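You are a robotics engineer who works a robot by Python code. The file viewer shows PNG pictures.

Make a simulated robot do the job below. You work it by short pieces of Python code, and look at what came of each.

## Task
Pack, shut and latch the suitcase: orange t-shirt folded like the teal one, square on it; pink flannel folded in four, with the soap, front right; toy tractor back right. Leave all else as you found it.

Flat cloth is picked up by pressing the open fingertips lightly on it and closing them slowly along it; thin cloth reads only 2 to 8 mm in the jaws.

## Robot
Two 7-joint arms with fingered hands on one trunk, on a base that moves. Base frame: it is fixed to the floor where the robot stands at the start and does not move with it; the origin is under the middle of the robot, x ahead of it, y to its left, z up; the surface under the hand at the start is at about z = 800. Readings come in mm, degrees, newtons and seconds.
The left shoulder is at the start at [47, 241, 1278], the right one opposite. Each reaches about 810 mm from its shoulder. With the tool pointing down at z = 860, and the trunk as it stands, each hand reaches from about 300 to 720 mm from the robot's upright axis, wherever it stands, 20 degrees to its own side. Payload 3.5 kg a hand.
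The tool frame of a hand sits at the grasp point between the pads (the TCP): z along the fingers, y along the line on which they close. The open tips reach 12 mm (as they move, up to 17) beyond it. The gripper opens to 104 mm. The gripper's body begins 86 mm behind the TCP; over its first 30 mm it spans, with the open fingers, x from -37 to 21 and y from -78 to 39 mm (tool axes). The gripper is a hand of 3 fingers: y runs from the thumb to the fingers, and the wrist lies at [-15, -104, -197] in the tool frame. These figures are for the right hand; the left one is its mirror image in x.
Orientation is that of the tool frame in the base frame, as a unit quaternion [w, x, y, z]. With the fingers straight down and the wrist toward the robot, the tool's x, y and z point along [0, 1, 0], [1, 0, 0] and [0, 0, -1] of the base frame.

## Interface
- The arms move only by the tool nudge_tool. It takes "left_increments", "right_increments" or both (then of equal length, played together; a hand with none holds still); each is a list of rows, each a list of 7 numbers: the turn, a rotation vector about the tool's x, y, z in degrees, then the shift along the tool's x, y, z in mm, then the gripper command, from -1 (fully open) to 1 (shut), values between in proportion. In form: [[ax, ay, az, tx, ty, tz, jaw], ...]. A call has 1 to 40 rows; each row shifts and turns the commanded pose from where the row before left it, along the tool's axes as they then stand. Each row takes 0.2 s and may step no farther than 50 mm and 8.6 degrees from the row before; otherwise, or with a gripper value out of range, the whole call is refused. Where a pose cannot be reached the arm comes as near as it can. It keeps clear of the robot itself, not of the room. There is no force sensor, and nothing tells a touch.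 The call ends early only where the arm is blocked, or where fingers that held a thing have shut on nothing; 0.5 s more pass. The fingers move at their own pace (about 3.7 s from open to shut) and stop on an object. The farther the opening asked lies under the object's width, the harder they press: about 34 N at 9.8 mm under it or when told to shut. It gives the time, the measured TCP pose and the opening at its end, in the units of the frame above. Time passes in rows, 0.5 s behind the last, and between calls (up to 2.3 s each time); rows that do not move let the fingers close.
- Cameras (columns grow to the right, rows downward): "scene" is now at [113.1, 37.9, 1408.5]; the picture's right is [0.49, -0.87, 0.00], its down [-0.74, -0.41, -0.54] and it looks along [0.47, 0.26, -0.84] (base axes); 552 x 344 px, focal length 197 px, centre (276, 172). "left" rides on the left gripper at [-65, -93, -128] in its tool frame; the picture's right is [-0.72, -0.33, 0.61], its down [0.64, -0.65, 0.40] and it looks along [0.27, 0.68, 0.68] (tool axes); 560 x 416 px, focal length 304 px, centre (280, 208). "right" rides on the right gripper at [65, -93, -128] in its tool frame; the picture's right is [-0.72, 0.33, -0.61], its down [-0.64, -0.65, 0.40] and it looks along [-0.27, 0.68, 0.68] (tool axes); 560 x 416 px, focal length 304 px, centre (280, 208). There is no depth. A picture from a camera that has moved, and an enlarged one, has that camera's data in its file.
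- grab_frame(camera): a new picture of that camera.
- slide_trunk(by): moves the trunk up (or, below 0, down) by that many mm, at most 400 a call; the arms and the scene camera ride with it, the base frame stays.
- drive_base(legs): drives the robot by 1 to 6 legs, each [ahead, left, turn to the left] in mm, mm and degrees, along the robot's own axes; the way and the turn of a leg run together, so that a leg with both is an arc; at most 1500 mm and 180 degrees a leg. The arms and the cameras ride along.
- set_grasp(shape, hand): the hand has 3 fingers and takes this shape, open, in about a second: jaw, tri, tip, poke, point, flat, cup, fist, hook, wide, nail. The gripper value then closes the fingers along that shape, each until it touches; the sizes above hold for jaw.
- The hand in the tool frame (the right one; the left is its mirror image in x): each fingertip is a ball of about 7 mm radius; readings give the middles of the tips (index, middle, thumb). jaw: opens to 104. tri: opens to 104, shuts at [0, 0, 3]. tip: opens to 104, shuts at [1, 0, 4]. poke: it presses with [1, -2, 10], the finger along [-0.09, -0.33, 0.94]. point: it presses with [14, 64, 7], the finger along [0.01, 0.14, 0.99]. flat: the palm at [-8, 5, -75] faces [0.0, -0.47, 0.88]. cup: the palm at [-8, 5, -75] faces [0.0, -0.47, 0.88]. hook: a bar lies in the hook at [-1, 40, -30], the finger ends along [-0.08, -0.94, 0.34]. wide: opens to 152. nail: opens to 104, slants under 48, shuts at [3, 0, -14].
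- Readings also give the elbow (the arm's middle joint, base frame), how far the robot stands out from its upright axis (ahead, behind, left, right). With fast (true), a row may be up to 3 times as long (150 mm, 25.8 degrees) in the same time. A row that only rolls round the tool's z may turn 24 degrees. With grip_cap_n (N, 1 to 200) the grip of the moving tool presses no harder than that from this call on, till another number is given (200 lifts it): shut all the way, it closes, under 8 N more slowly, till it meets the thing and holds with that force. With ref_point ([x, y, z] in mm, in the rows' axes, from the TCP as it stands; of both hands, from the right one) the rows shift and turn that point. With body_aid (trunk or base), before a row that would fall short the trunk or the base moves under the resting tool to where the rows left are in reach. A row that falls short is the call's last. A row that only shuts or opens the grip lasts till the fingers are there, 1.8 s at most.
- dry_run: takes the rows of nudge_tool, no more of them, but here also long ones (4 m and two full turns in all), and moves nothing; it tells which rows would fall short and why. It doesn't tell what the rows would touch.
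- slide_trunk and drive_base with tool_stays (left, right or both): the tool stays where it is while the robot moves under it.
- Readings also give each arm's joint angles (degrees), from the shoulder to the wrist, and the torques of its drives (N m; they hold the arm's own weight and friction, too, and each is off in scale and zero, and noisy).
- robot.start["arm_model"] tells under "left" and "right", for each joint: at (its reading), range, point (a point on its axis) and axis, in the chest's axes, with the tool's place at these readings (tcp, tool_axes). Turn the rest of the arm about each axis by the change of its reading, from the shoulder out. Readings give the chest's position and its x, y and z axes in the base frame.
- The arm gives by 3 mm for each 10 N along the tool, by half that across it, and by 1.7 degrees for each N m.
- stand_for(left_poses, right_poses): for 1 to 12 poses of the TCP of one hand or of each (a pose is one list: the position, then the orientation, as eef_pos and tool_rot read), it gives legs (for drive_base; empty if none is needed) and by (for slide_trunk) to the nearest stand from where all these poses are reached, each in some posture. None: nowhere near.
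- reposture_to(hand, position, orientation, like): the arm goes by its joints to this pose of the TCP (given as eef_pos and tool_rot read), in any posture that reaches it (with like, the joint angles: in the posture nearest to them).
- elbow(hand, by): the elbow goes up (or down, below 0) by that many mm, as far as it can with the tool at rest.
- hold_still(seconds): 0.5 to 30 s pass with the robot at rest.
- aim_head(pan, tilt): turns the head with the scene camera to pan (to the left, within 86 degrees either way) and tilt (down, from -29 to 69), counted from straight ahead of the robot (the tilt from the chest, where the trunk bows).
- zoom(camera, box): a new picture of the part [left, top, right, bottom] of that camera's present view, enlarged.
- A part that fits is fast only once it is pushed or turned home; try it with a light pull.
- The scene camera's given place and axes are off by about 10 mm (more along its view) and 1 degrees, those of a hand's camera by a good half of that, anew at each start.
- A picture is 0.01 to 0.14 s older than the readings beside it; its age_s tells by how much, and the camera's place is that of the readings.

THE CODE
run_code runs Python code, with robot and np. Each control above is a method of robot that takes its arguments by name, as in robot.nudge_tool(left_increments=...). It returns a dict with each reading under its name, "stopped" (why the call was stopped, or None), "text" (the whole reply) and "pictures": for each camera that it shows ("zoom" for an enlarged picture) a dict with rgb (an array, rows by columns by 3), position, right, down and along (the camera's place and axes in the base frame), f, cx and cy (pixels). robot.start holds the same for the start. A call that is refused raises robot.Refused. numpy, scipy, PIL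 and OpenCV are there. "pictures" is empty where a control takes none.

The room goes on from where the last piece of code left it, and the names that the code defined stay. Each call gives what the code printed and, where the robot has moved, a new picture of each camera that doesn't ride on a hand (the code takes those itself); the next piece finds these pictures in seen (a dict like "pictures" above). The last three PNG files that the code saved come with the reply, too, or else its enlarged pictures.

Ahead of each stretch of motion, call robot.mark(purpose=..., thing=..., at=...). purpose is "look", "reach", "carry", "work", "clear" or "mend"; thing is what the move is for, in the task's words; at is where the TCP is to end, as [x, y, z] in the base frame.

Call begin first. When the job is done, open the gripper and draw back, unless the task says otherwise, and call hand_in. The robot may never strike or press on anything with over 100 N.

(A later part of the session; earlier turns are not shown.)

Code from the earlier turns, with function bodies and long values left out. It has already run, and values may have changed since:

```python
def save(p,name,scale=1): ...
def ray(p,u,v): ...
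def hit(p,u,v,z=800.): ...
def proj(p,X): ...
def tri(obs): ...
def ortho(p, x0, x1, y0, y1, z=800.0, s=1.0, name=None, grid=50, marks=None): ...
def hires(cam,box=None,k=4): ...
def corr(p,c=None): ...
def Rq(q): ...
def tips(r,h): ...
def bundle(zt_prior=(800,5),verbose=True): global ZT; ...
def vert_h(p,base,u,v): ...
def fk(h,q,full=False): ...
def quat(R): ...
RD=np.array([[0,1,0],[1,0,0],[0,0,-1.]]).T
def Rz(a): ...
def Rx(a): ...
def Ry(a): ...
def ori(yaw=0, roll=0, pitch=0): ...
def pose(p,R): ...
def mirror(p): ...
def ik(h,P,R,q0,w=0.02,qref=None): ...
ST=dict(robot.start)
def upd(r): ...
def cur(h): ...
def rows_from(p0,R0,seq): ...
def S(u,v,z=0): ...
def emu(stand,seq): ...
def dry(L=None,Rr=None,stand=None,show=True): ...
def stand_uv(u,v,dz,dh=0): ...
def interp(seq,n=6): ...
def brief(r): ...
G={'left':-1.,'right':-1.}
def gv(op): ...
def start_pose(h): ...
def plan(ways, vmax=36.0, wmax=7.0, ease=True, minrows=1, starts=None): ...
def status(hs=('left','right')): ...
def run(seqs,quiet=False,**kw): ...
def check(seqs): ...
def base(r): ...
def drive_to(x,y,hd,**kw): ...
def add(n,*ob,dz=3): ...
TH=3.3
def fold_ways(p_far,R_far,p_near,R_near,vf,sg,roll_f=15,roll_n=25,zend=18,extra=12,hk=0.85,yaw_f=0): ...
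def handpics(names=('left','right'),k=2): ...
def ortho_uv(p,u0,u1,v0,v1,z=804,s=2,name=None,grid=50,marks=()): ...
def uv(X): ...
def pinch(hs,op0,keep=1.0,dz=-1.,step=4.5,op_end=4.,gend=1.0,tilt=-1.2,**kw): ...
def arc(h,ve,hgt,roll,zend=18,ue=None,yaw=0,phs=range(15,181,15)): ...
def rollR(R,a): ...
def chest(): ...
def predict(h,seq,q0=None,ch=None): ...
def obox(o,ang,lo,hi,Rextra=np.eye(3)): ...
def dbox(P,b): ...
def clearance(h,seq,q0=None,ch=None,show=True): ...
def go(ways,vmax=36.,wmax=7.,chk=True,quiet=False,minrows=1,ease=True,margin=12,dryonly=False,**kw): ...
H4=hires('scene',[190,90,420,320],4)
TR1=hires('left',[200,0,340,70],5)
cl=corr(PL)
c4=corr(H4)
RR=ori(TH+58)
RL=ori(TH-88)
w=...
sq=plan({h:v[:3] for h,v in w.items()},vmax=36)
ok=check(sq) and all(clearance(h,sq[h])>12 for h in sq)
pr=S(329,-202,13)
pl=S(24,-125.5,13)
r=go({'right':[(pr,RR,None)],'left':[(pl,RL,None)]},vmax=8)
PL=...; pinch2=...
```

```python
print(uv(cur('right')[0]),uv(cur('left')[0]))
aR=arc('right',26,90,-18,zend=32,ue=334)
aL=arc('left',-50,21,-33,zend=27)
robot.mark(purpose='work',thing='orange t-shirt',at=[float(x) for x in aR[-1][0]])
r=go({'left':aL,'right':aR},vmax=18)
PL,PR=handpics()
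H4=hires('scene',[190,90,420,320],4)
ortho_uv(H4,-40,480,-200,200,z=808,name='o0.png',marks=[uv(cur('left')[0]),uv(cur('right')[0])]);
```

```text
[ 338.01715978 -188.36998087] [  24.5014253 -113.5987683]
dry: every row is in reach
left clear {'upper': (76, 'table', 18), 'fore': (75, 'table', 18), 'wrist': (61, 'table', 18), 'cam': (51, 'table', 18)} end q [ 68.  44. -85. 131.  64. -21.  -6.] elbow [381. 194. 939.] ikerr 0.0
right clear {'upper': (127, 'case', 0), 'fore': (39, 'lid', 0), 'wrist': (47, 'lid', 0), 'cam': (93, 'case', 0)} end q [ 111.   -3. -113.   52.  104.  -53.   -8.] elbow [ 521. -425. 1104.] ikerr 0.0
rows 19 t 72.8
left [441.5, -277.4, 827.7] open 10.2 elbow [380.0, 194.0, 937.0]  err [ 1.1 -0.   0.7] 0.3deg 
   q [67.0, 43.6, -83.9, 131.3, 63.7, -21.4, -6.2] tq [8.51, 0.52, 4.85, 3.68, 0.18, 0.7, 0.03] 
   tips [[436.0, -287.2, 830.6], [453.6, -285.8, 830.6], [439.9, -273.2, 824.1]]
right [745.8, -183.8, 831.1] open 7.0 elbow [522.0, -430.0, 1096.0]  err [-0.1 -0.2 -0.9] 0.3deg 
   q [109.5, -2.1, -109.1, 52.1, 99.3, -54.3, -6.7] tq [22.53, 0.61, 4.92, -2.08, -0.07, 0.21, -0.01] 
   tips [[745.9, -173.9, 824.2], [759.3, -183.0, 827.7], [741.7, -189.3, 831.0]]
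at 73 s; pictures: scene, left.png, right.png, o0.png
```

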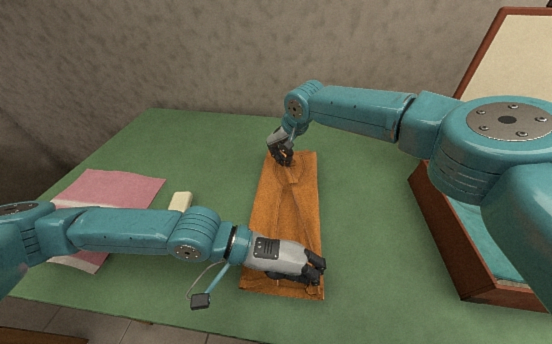

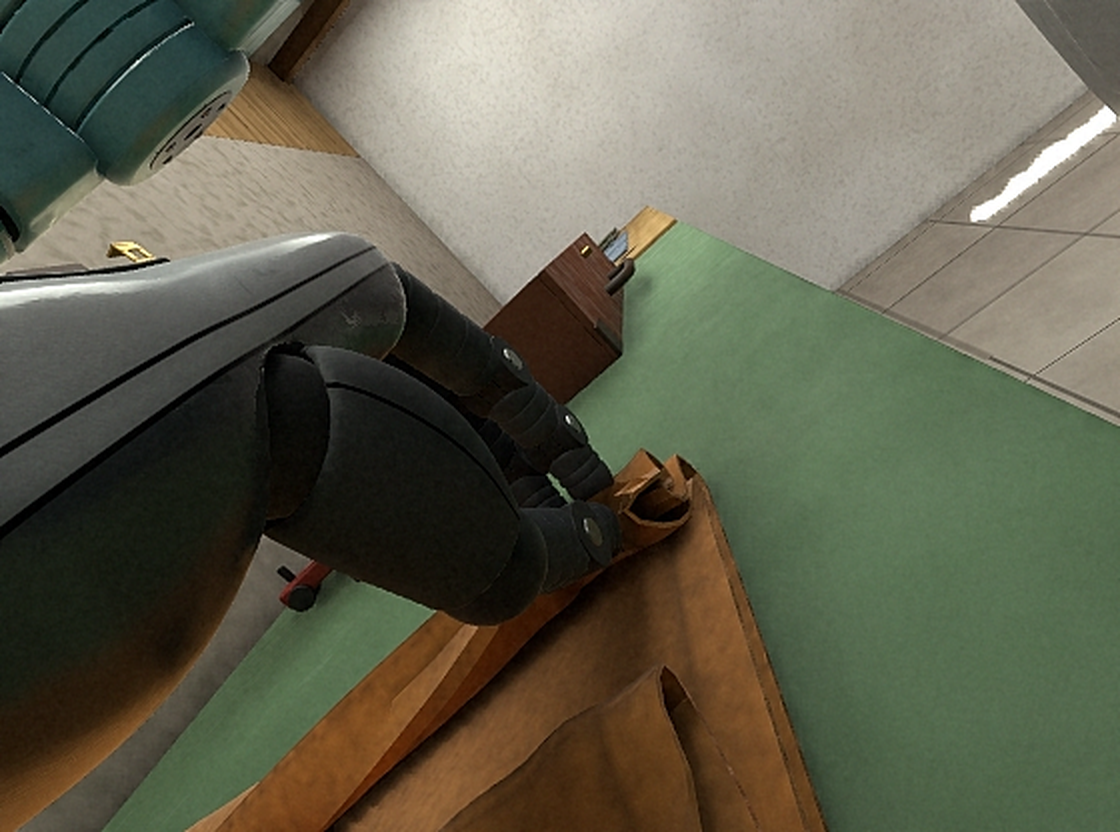

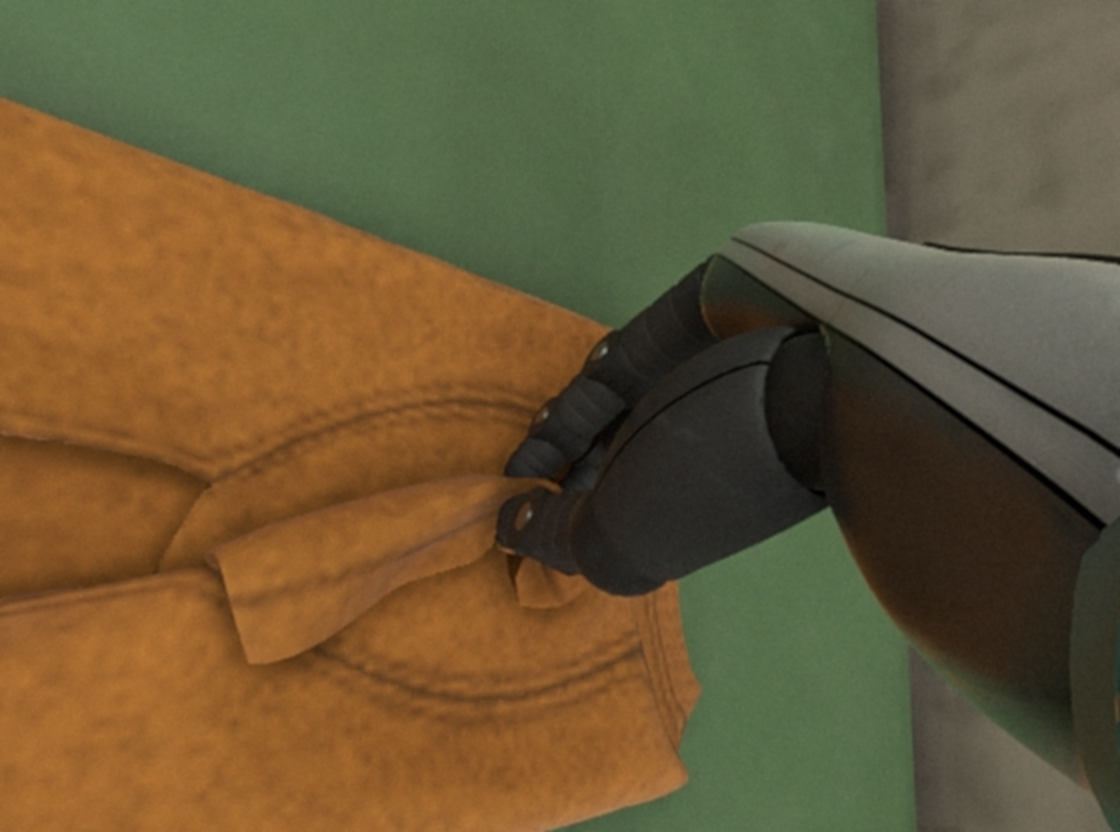

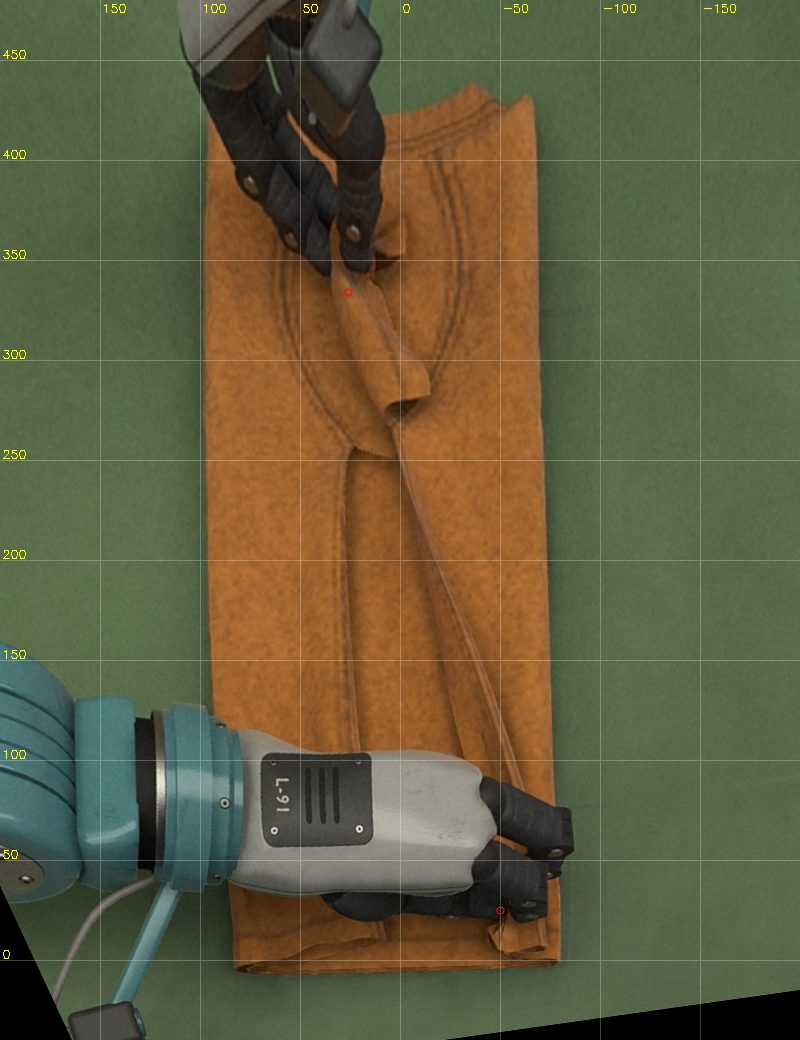

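```python
pr,RR=start_pose('right');pl,RL=start_pose('left')
go({'right':[(S(334,13,36),RR,None)]},vmax=6,quiet=True)
pr,RR=start_pose('right')
go({'left':[(pl+[0,0,2],RL,gv(26)),(pl+[0,-2,9],rollR(RL,10),gv(44))],
    'right':[(pr+[0,0,0],RR,gv(24)),(pr+[-2,-4,0],rollR(RR,6),gv(44))]},vmax=3,wmax=2.2,minrows=7,quiet=True)
PL,PR=handpics()
H4=hires('scene',[190,90,420,320],4);save(H4,'h.png');status()
```

```text
dry: every row is in reach
right clear {'upper': (178, 'case', 3), 'fore': (192, 'case', 3), 'wrist': (127, 'table', 0), 'cam': (136, 'table', 0)} end q [ 110.    0. -109.   55.   99.  -55.   -7.] elbow [ 524. -442. 1101.] ikerr 0.0
dry: every row is in reach
left clear {'upper': (75, 'table', 0), 'fore': (76, 'table', 0), 'wrist': (63, 'table', 0), 'cam': (52, 'table', 0)} end q [ 72.  39. -81. 134.  60. -37.   5.] elbow [405. 173. 945.] ikerr 0.0
right clear {'upper': (161, 'case', 6), 'fore': (168, 'case', 6), 'wrist': (129, 'table', 5), 'cam': (138, 'table', 5)} end q [ 108.    6. -104.   61.   96.  -52.   -6.] elbow [ 527. -473. 1090.] ikerr 0.0
left [440.8, -279.2, 836.9] open 42.8 elbow [403.0, 174.0, 943.0]  err [0.4 0.2 0.9] 0.5deg 
   q [70.9, 38.8, -80.3, 133.6, 59.6, -37.3, 5.0] tq [8.93, 0.87, 4.99, 3.02, 0.19, 0.74, -0.07] 
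   tips [[438.1, -307.9, 845.7], [454.3, -306.4, 844.8], [438.0, -254.5, 822.1]]
right [745.1, -200.0, 835.6] open 42.0 elbow [527.0, -471.0, 1089.0]  err [ 0.4  0.6 -0.4] 0.2deg 
   q [107.5, 5.9, -103.3, 60.1, 95.8, -52.4, -5.9] tq [22.32, -0.44, 6.02, -1.71, -0.08, 0.29, 0.0] 
   tips [[753.6, -172.4, 827.2], [769.2, -180.4, 828.0], [732.0, -226.2, 837.3]]
at 76 s; pictures: scene, left.png, right.png, h.png
```

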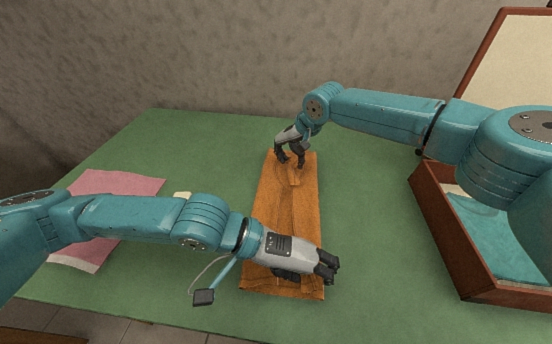

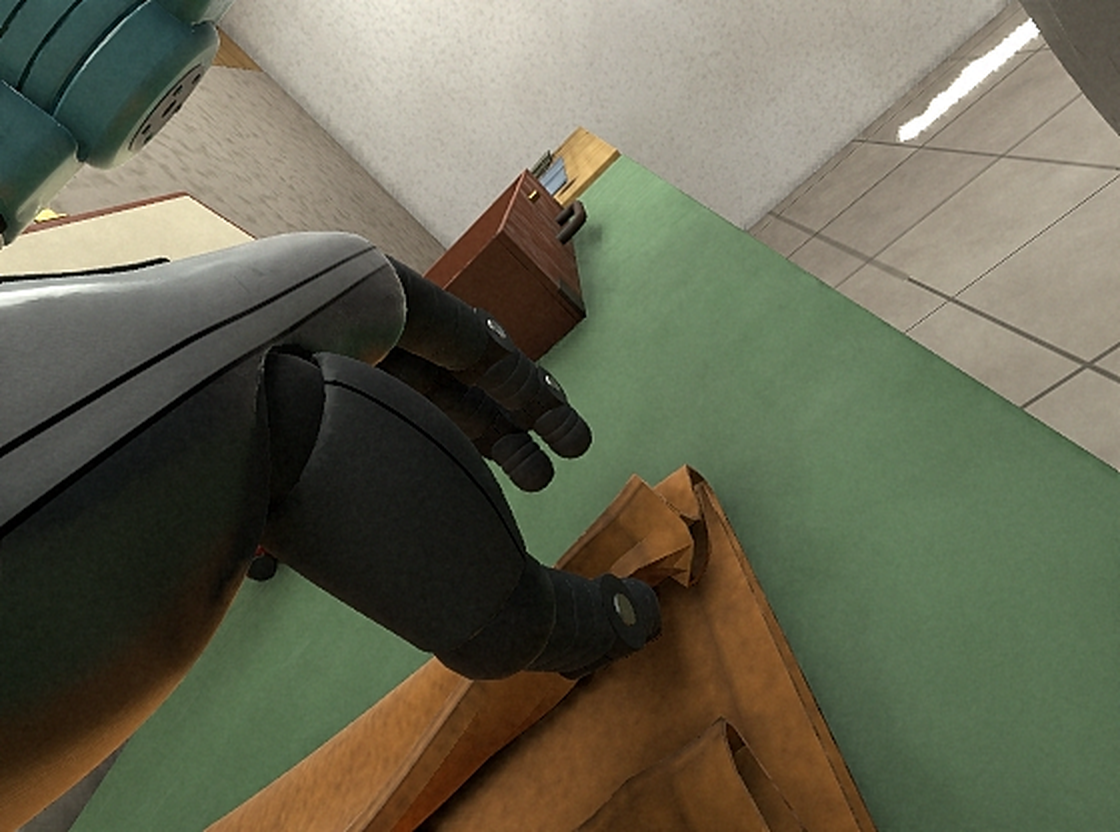

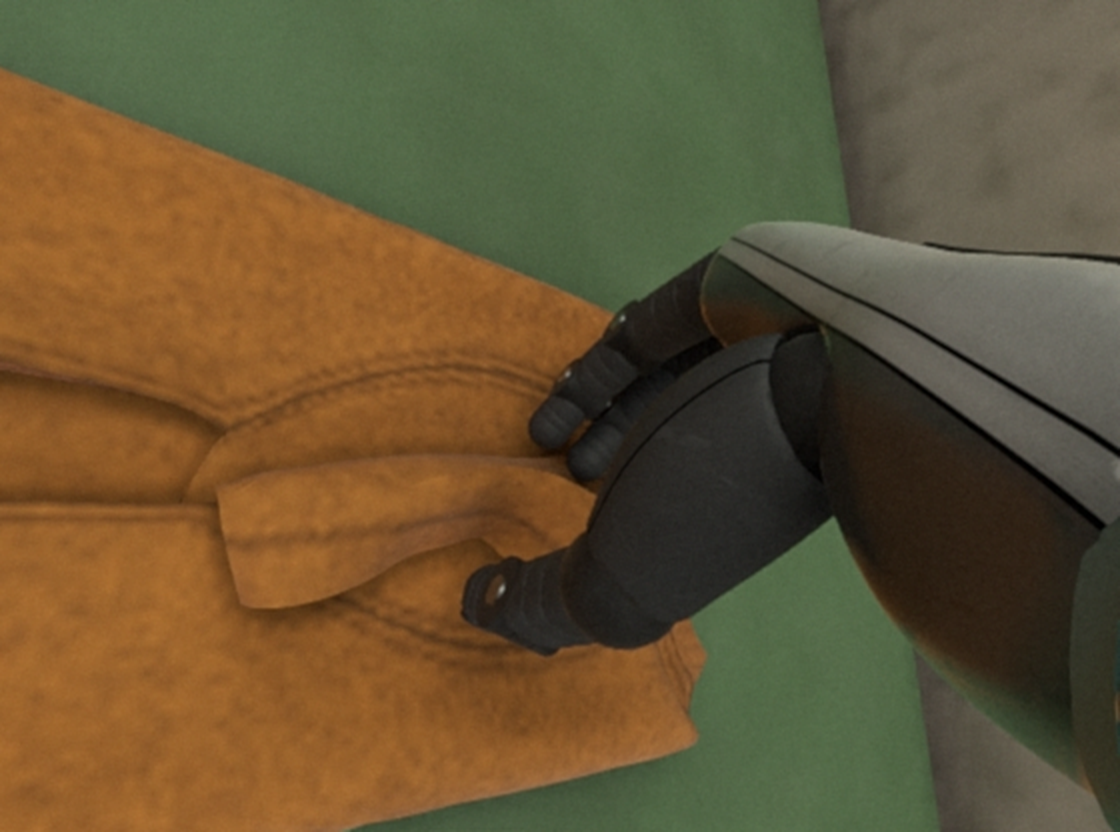

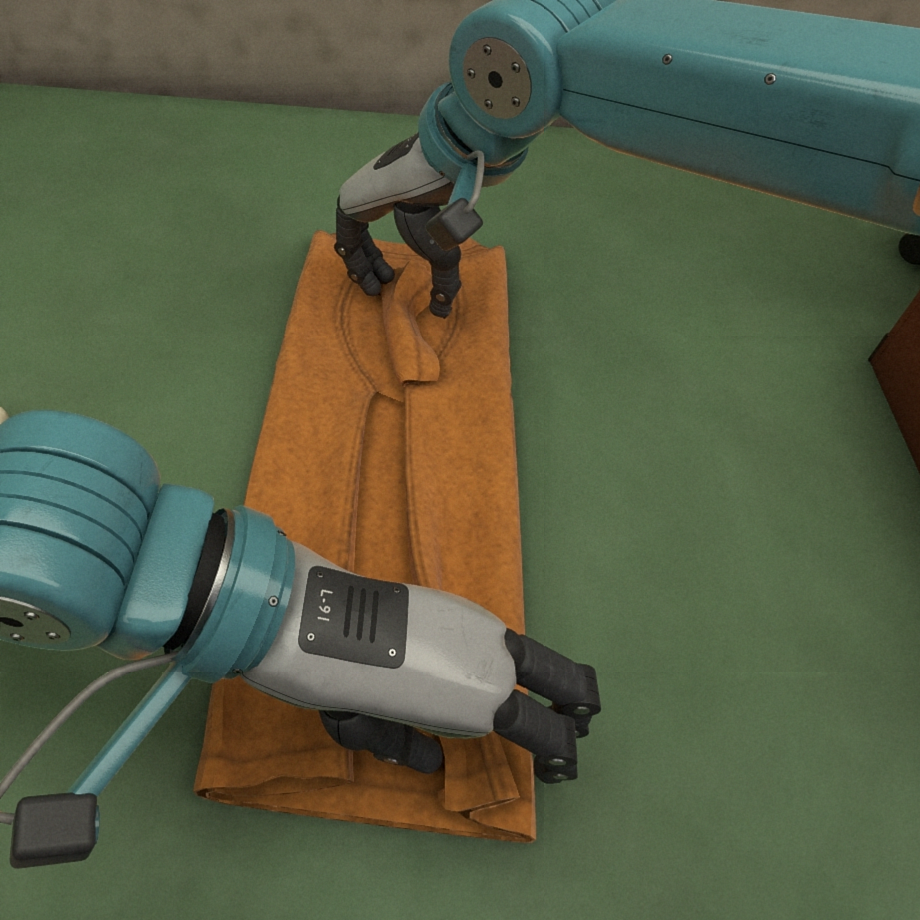

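```python
Rr0=ori(TH+60);Rl0=ori(TH-88)
robot.mark(purpose='work',thing='orange t-shirt',at=[float(x) for x in S(328,100,29)])
r=go({'left':[(S(26,-64,32),rollR(Rl0,0),None),(S(26,-45,30),rollR(Rl0,12),None),(S(26,-5,30),rollR(Rl0,15),None),(S(26,18,32),rollR(Rl0,15),None),(S(34,30,65),rollR(Rl0,8),None)],
      'right':[(S(328,6,31),rollR(Rr0,3),None),(S(327,28,30),rollR(Rr0,5),None),(S(327,75,30),rollR(Rr0,5),None),(S(327,104,31),rollR(Rr0,5),None),(S(315,100,68),Rr0,None)]},vmax=12,wmax=5)
PL,PR=handpics()
H4=hires('scene',[190,90,420,320],4);save(H4,'h.png')
```

```text
dry: every row is in reach
left clear {'upper': (83, 'table', 0), 'fore': (89, 'table', 0), 'wrist': (93, 'table', 0), 'cam': (90, 'table', 0)} end q [ 92.  34. -79. 134.  80. -72.  11.] elbow [ 451.  156. 1028.] ikerr 0.0
right clear {'upper': (118, 'case', 6), 'fore': (124, 'case', 6), 'wrist': (111, 'table', 7), 'cam': (122, 'table', 7)} end q [107.  -1. -98.  56. 100. -48.  -5.] elbow [ 524. -436. 1087.] ikerr 0.0
rows 19 t 79.8
left [446.6, -196.5, 865.8] open 43.0 elbow [450.0, 157.0, 1026.0]  err [0.4 0.4 0.8] 0.4deg 
   q [91.6, 34.3, -78.1, 134.3, 79.8, -71.9, 11.0] tq [9.36, 0.14, 5.28, 1.2, -0.05, 0.48, -0.01] 
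   tips [[443.9, -225.5, 858.1], [460.0, -223.7, 857.6], [443.7, -167.7, 866.5]]
right [722.3, -110.0, 867.6] open 42.2 elbow [523.0, -435.0, 1088.0]  err [-0.4  0.8 -0.4] 0.1deg 
   q [106.9, -0.9, -98.6, 56.1, 100.2, -47.4, -5.1] tq [21.26, -0.06, 6.51, -1.32, -0.01, 0.38, -0.06] 
   tips [[729.7, -81.0, 864.6], [745.6, -88.5, 863.6], [709.4, -137.8, 864.8]]
at 80 s; pictures: scene, left.png, right.png, h.png
```

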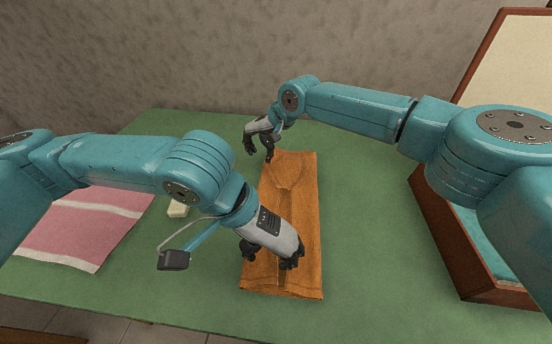

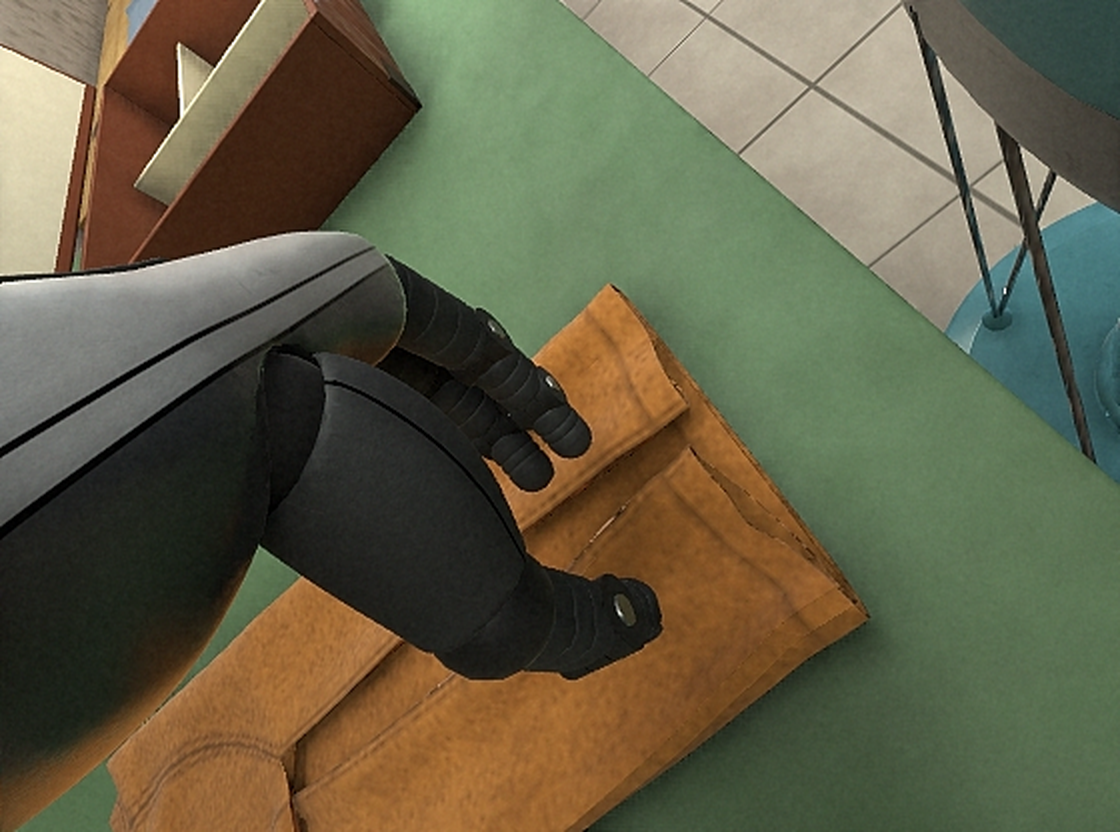

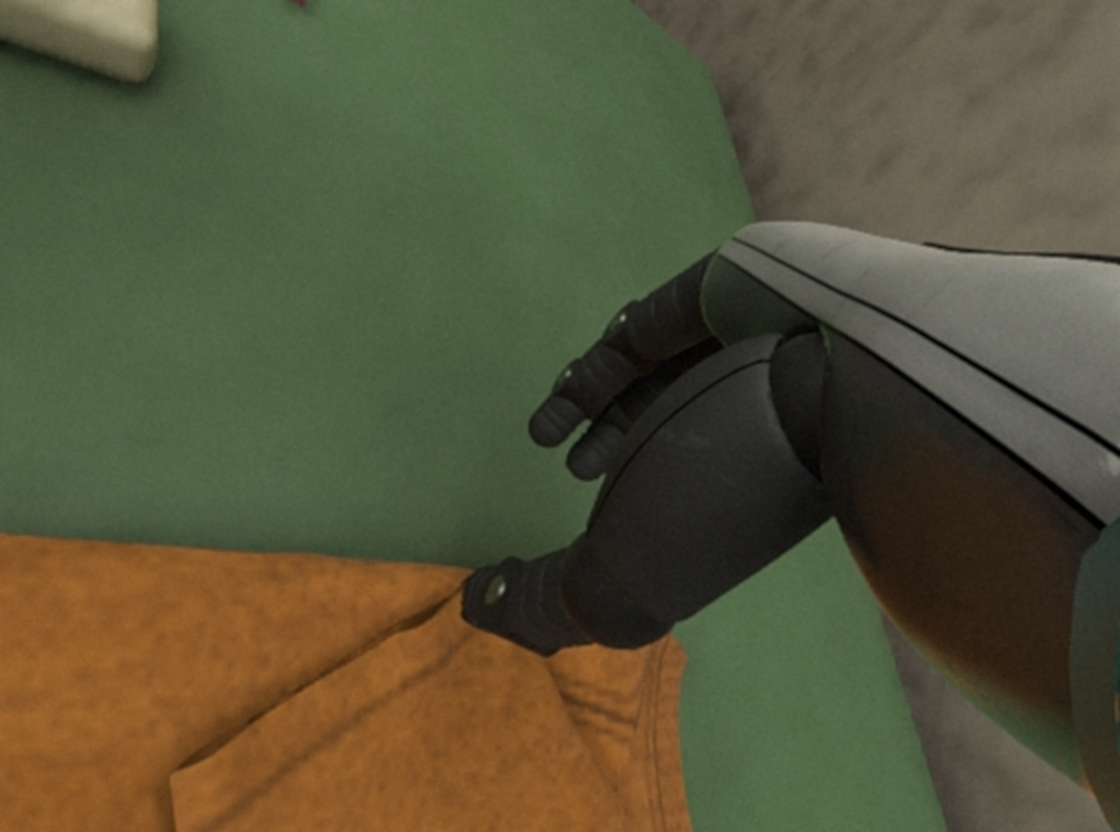

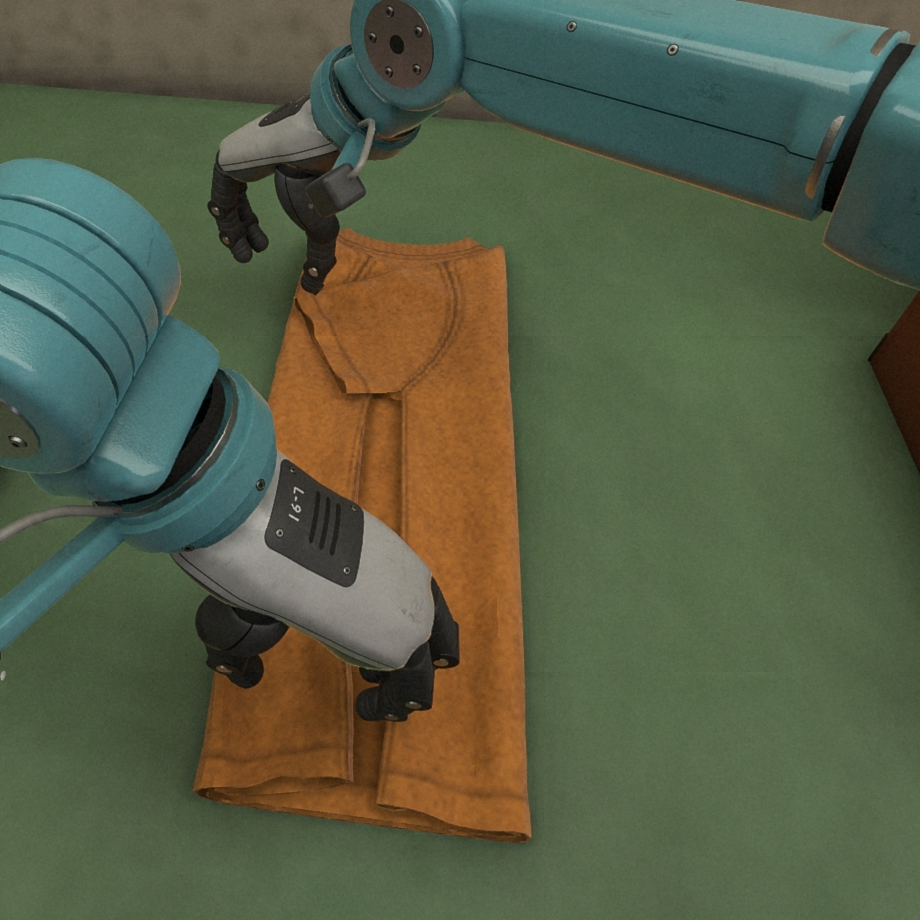

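```python
ortho_uv(H4,-40,480,-150,150,z=808,name='o0.png')
def chest_at(z,bx=None,by=None,bh=None):
    if bx is None: bx,by,bh=ST['robot x, y, heading']
    t=(1279-z)/195;off=28.6+t*60.2;pit=4.4+t*9.8
    return (np.array([bx,by,z])+Rz(bh)@[off,0,0],Rz(bh)@Ry(pit))
def handR(h,yaw,roll=0,pitch=0):
    # yaw inward, roll wrist outward, pitch: fingers point ahead
    sg=1 if h=='right' else -1
    return Rz(TH)@Ry(-pitch)@Rz(sg*yaw)@Rx(sg*roll)@RD
for z in(1130,1160,1190):
    print(z)
    for h,v in(('left',60),('right',-50)):
        way=[(S(38,v,60),handR(h,15,8),0),(S(38,v,16),handR(h,15,8),0),(S(100,v,110),handR(h,15,8),0),(S(215,v,150),handR(h,15,8),0),(S(345,v,40),handR(h,15,8),0),(S(440,v,45),handR(h,15,8,25),0)]
        seq=interp([(*cur(h),0)]+way,3)
        o=predict(h,seq,ch=chest_at(z))
        print(h,[(int(x[0][3]),int(x[0][5]),round(x[3])) for x in o[3::3]])
        clearance(h,seq,ch=chest_at(z))
```

```text
1130
left [(141, -97, 27), (141, -91, 13), (140, -96, 0), (115, -87, 0), (76, -62, 0), (62, -37, 0)]
left clear {'upper': (90, 'table', 6), 'fore': (96, 'table', 6), 'wrist': (99, 'table', 18), 'cam': (94, 'table', 18)} end q [ 74.  16. -66.  63.  23. -37.  43.] elbow [448.  67. 995.] ikerr 26.9
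right [(141, -90, 18), (141, -87, 4), (138, -83, 0), (113, -73, 0), (73, -51, 0), (60, -32, 0)]
right clear {'upper': (80, 'case', 6), 'fore': (84, 'case', 6), 'wrist': (99, 'table', 18), 'cam': (94, 'table', 18)} end q [ 84.  15. -86.  60.  26. -33.  61.] elbow [ 497. -519. 1035.] ikerr 18.1
1160
left [(141, -92, 12), (140, -86, 0), (137, -91, 0), (113, -83, 0), (70, -57, 0), (54, -30, 0)]
left clear {'upper': (108, 'table', 6), 'fore': (114, 'table', 6), 'wrist': (99, 'table', 18), 'cam': (94, 'table', 18)} end q [ 71.  12. -65.  54.  22. -31.  41.] elbow [ 439.   48. 1018.] ikerr 12.4
right [(141, -90, 4), (138, -85, 0), (135, -85, 0), (111, -75, 0), (67, -51, 0), (50, -28, 0)]
right clear {'upper': (73, 'case', 6), 'fore': (79, 'case', 6), 'wrist': (99, 'table', 18), 'cam': (94, 'table', 18)} end q [ 77.  10. -79.  51.  23. -28.  53.] elbow [ 480. -498. 1040.] ikerr 3.7
1190
left [(140, -88, 0), (134, -80, 0), (133, -87, 0), (110, -79, 0), (63, -53, 0), (42, -23, 0)]
left clear {'upper': (126, 'table', 6), 'fore': (125, 'table', 18), 'wrist': (99, 'table', 18), 'cam': (94, 'table', 18)} end q [ 68.   7. -65.  42.  23. -23.  38.] elbow [ 432.   22. 1044.] ikerr 0.0
right [(138, -88, 0), (132, -81, 0), (131, -85, 0), (108, -76, 0), (60, -50, 0), (37, -21, 0)]
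right clear {'upper': (86, 'case', 6), 'fore': (92, 'case', 6), 'wrist': (99, 'table', 18), 'cam': (94, 'table', 18)} end q [ 71.   4. -72.  38.  24. -21.  44.] elbow [ 464. -467. 1055.] ikerr 0.4
at 80 s; pictures: o0.png
```

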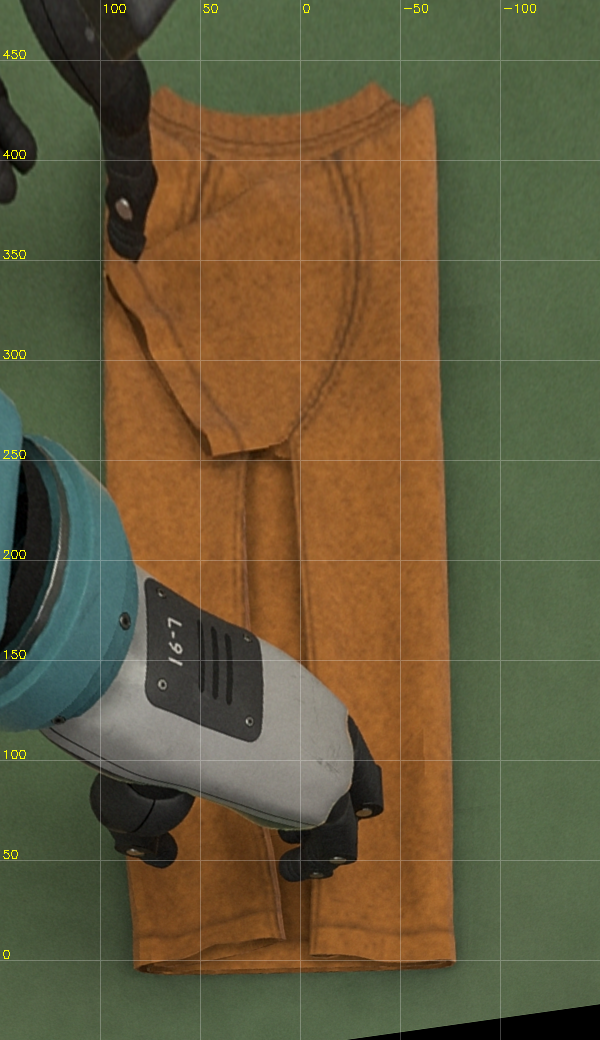

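```python
pl=S(40,58,15.5);pr=S(41,-52,15.5);RL=handR('left',15,6);RR=handR('right',15,6)
robot.mark(purpose='reach',thing='orange t-shirt',at=[float(x) for x in pr])
base(robot.slide_trunk(by=98));status()
w={'left':[(S(45,95,125),handR('left',50,6),gv(42)),(pl+[0,0,45],RL,gv(42)),(pl+[0,0,20],RL,gv(42))],
   'right':[(S(190,-45,135),handR('right',35,6),gv(42)),(pr+[0,0,45],RR,gv(42)),(pr+[0,0,20],RR,gv(42))]}
r=go(w)
PL,PR=handpics()
```

```text
stopped None base [103.2, -249.6, 3.0] chest [157.7, -247.1, 1181.2] [0.9875, 0.0533, -0.1485] travel [-275.0, 479.0] out [680.0, 240.0, 440.0, 300.0]
left [447.0, -196.9, 962.7] open 43.0 elbow [411.0, 144.0, 1087.0]  
   q [76.6, 31.8, -68.1, 127.1, 79.1, -79.6, 2.2] tq [10.66, -0.52, 5.65, 1.83, 0.2, 0.33, -0.02] 
   tips [[444.3, -225.9, 954.9], [460.4, -224.1, 954.5], [444.1, -168.1, 963.4]]
right [723.3, -110.6, 963.9] open 42.2 elbow [470.0, -379.0, 1132.0]  
   q [85.9, -13.3, -52.5, 33.5, 63.0, -65.9, -23.3] tq [22.93, -1.24, 3.03, 2.83, 0.18, 0.3, 0.01] 
   tips [[730.6, -81.6, 960.7], [746.5, -89.0, 959.7], [710.5, -138.4, 961.3]]
dry: every row is in reach
left clear {'upper': (109, 'table', 13), 'fore': (115, 'table', 13), 'wrist': (119, 'table', 13), 'cam': (139, 'table', 13)} end q [ 44.  36. -75. 138.  12. -89.  71.] elbow [314. 158. 972.] ikerr 5.1
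right clear {'upper': (62, 'case', 9), 'fore': (68, 'case', 9), 'wrist': (119, 'table', 13), 'cam': (139, 'table', 13)} end q [ 35.  30. -65. 136.   9. -92.  61.] elbow [ 329. -605.  936.] ikerr 0.0
rows 14 t 84.8
left [449.6, -168.6, 836.4] open 43.0 elbow [317.0, 158.0, 975.0]  err [-1.  -0.   0.9] 0.4deg 
   q [45.5, 36.1, -75.3, 137.6, 13.1, -89.5, 72.1] tq [6.79, 1.26, 3.9, 4.35, -0.42, 0.33, -0.09] 
   tips [[475.4, -181.1, 833.5], [479.4, -164.4, 831.0], [419.9, -162.8, 833.2]]
right [457.0, -277.6, 836.2] open 42.5 elbow [364.0, -617.0, 968.0]  err [-0.9  0.8  0.7] 0.3deg 
   q [45.5, 32.9, -75.8, 136.0, 11.9, -90.3, 72.0] tq [10.65, 0.64, 4.37, 2.51, -0.4, 0.29, -0.08] 
   tips [[481.0, -263.2, 833.4], [486.5, -279.6, 831.5], [429.7, -287.1, 832.6]]
at 85 s; pictures: scene, left.png, right.png
```

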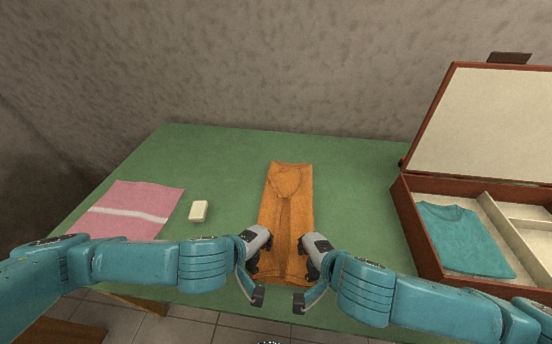

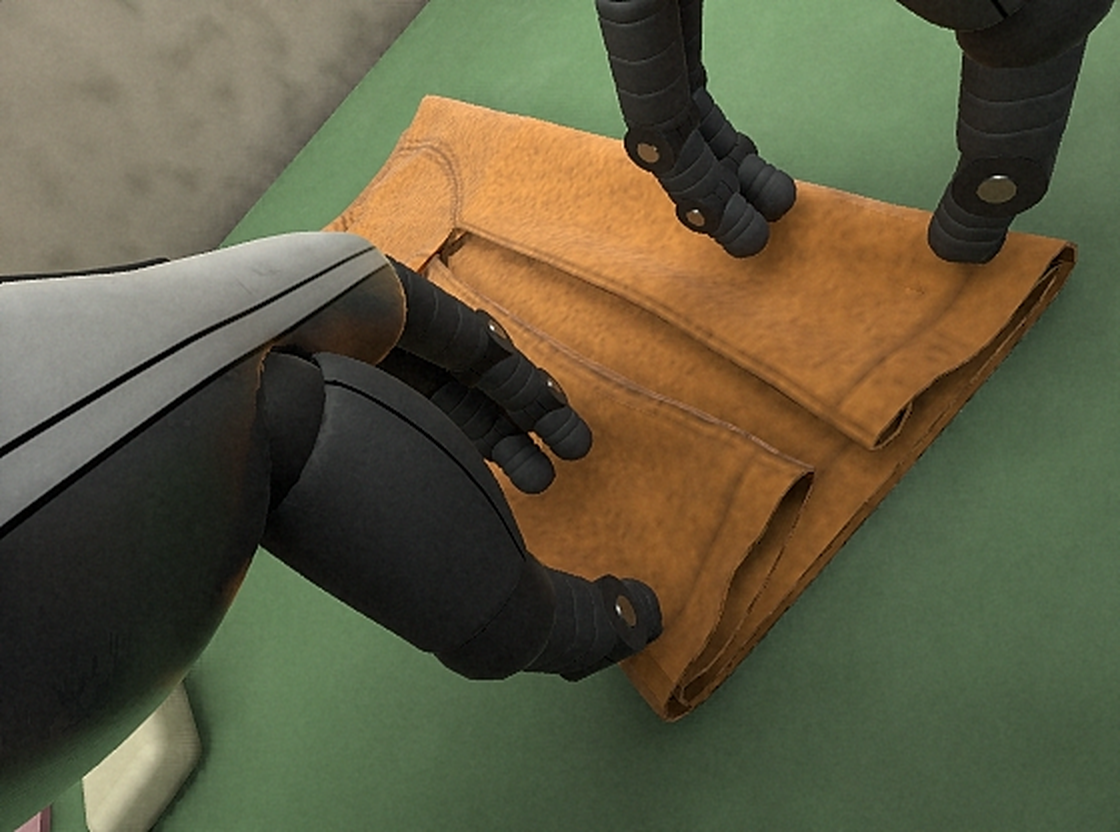

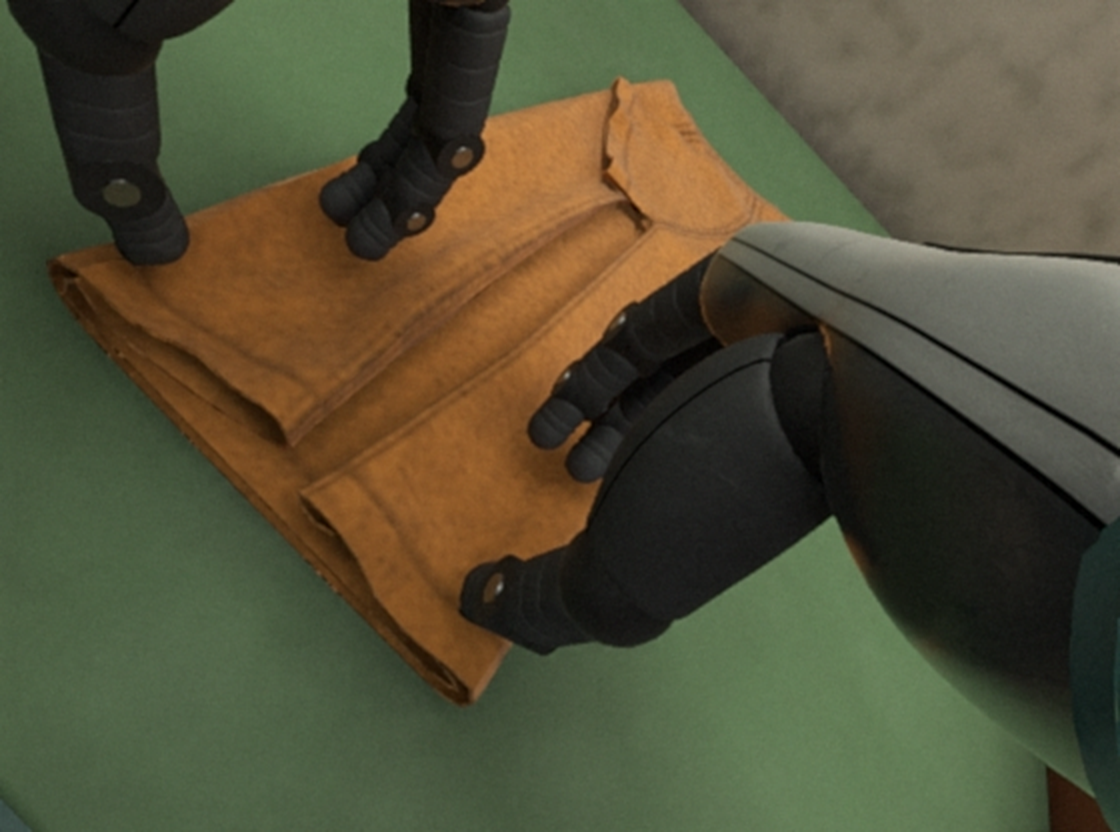

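```python
r=go({'right':[(pr,RR,None)],'left':[(pl,RL,None)]},vmax=8)
robot.mark(purpose='work',thing='orange t-shirt',at=[float(x) for x in pr])
pinch2({'right':(1,-1,14),'left':(1,-1,14)},grip_cap_n=12)
PL,PR=handpics()
```

```text
dry: every row is in reach
right clear {'upper': (75, 'case', 0), 'fore': (81, 'case', 0), 'wrist': (99, 'table', 4), 'cam': (119, 'table', 4)} end q [ 44.  34. -77. 133.  10. -87.  72.] elbow [ 357. -621.  964.] ikerr 0.0
left clear {'upper': (107, 'table', 4), 'fore': (113, 'table', 4), 'wrist': (99, 'table', 4), 'cam': (119, 'table', 4)} end q [ 44.  37. -77. 135.  10. -85.  72.] elbow [309. 160. 970.] ikerr 0.0
rows 5 t 86.2
right [457.1, -277.2, 816.8] open 42.5 elbow [356.0, -620.0, 963.0]  err [-0.8  1.2  1.3] 0.3deg 
   q [43.5, 33.4, -77.0, 133.4, 9.1, -86.9, 72.0] tq [9.22, 0.91, 3.94, 2.28, -0.4, 0.17, -0.04] 
   tips [[481.1, -262.7, 814.1], [486.6, -279.1, 812.1], [429.8, -286.7, 813.2]]
left [449.5, -168.4, 817.1] open 42.8 elbow [309.0, 160.0, 970.0]  err [-1.1  0.2  1.6] 0.4deg 
   q [43.5, 36.6, -76.5, 135.1, 10.4, -86.0, 72.0] tq [5.86, 1.67, 3.31, 4.12, -0.28, 0.14, -0.07] 
   tips [[475.3, -180.9, 814.2], [479.3, -164.2, 811.7], [421.6, -161.8, 814.4]]
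rows 12 t 89.5
right [470.2, -272.7, 816.1] open 11.0 elbow [359.0, -616.0, 963.0]  err [-1.3  1.2  1.6] 0.2deg 
   q [44.1, 32.6, -76.4, 131.3, 9.1, -85.4, 71.2] tq [10.0, 0.61, 4.31, 2.67, -0.32, 0.08, -0.03] 
   tips [[478.5, -264.4, 813.9], [483.6, -279.9, 812.6], [463.3, -274.3, 815.1]]
left [462.9, -170.8, 816.3] open 12.8 elbow [312.0, 158.0, 970.0]  err [-1.8  0.7  1.8] 0.3deg 
   q [43.9, 36.1, -75.9, 133.1, 10.1, -84.2, 71.3] tq [7.06, 1.03, 3.58, 4.06, -0.32, 0.08, -0.07] 
   tips [[472.7, -179.8, 814.4], [476.8, -162.8, 811.6], [457.1, -170.9, 815.7]]
right [[5.0, 10.4, 3.0], [-11.4, 10.4, 2.6], [0.5, -7.1, 0.9]]
left [[-6.6, 11.4, 2.8], [11.1, 11.9, 3.7], [-1.2, -5.7, 0.6]]
at 90 s; pictures: scene, left.png, right.png
```

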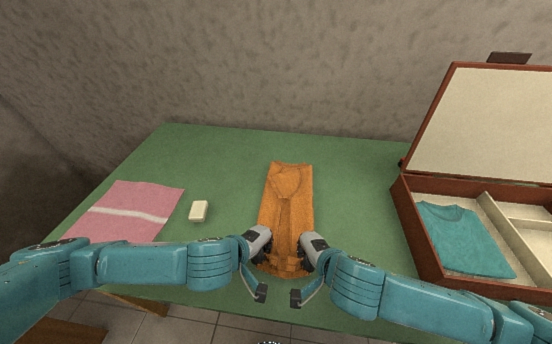

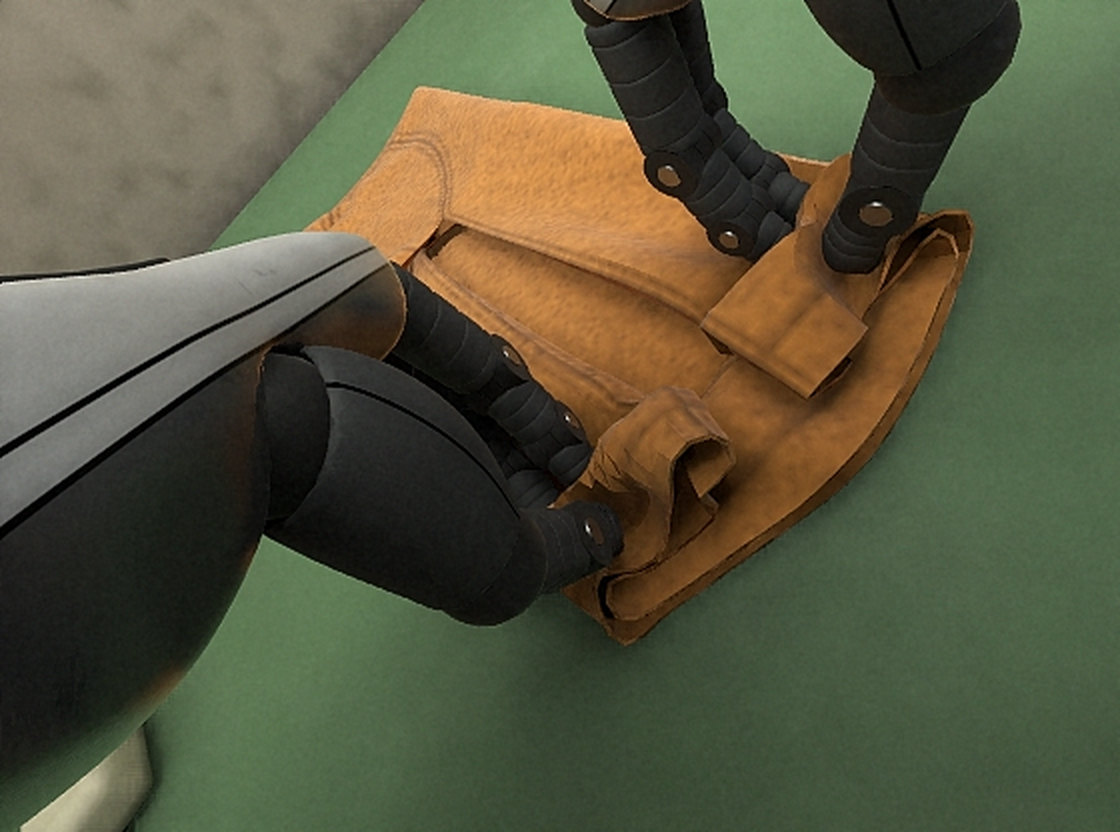

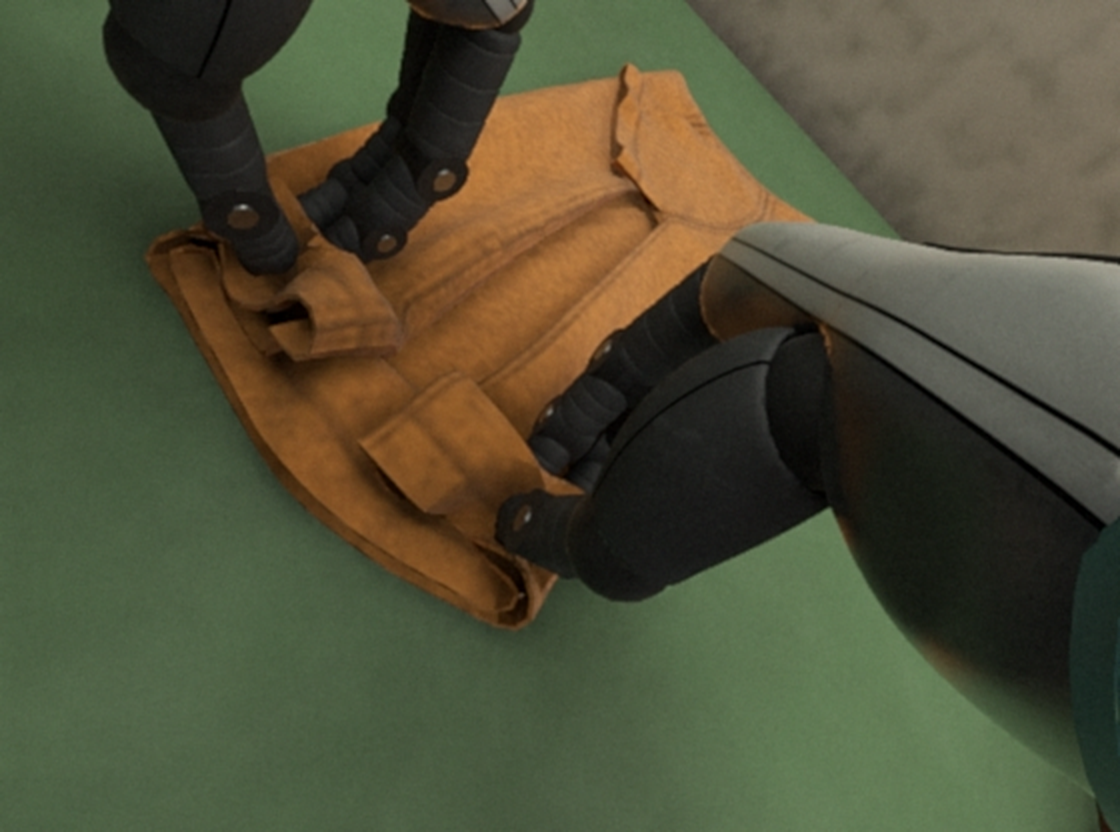

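```python
def arcu(h,ue,ve,hgt,pitch=0,zend=40,phs=range(15,181,15)):
    p,R=start_pose(h);u,v=uv(p);z0=p[2]-800;w=[]
    for ph in np.radians(list(phs)):
        t=(1-np.cos(ph))/2
        w.append((S(u+(ue-u)*t,v+(ve-v)*t,z0+(zend-z0)*t+hgt*np.sin(ph)),Rz(TH)@Ry(-pitch*ph/np.pi)@Rz(-TH)@R,None))
    return w
print(uv(cur('left')[0]),uv(cur('right')[0]))
aL=arcu('left',335,68,118,-8,zend=46);aR=arcu('right',335,-39,118,-8,zend=46)
robot.mark(purpose='work',thing='orange t-shirt',at=[float(x) for x in aR[-1][0]])
r=go({'left':aL,'right':aR},vmax=22)
PL,PR=handpics()
H4=hires('scene',[230,120,350,290],6);save(H4,'h.png')
```

```text
[52.1576284  55.08894445] [ 53.57974931 -47.06230406]
dry: every row is in reach
left clear {'upper': (109, 'table', 0), 'fore': (115, 'table', 0), 'wrist': (107, 'table', 0), 'cam': (126, 'table', 0)} end q [ 70.  13. -59.  60.  48. -63.  27.] elbow [ 430.   55. 1047.] ikerr 0.0
right clear {'upper': (67, 'case', 3), 'fore': (73, 'case', 3), 'wrist': (107, 'table', 0), 'cam': (126, 'table', 0)} end q [ 71.   7. -59.  55.  46. -63.  28.] elbow [ 464. -484. 1049.] ikerr 0.0
rows 21 t 94.4
left [742.6, -141.2, 846.1] open 9.0 elbow [428.0, 56.0, 1044.0]  err [-1.9  0.4  0.1] 0.3deg 
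   q [68.9, 13.7, -58.3, 61.1, 47.4, -63.7, 27.1] tq [14.03, -0.03, 4.3, 3.91, -0.07, 0.41, -0.02] 
   tips [[751.5, -149.3, 843.0], [754.8, -132.6, 840.6], [736.7, -141.3, 846.3]]
right [750.1, -247.9, 847.8] open 9.0 elbow [464.0, -487.0, 1050.0]  err [-0.6  0.6  1.8] 0.5deg 
   q [70.5, 7.6, -59.5, 55.8, 46.0, -62.7, 28.6] tq [21.01, -0.93, 4.47, 2.07, -0.19, 0.42, -0.01] 
   tips [[757.6, -239.1, 844.3], [762.3, -254.6, 841.7], [742.3, -247.8, 847.9]]
at 95 s; pictures: scene, left.png, right.png, h.png
```

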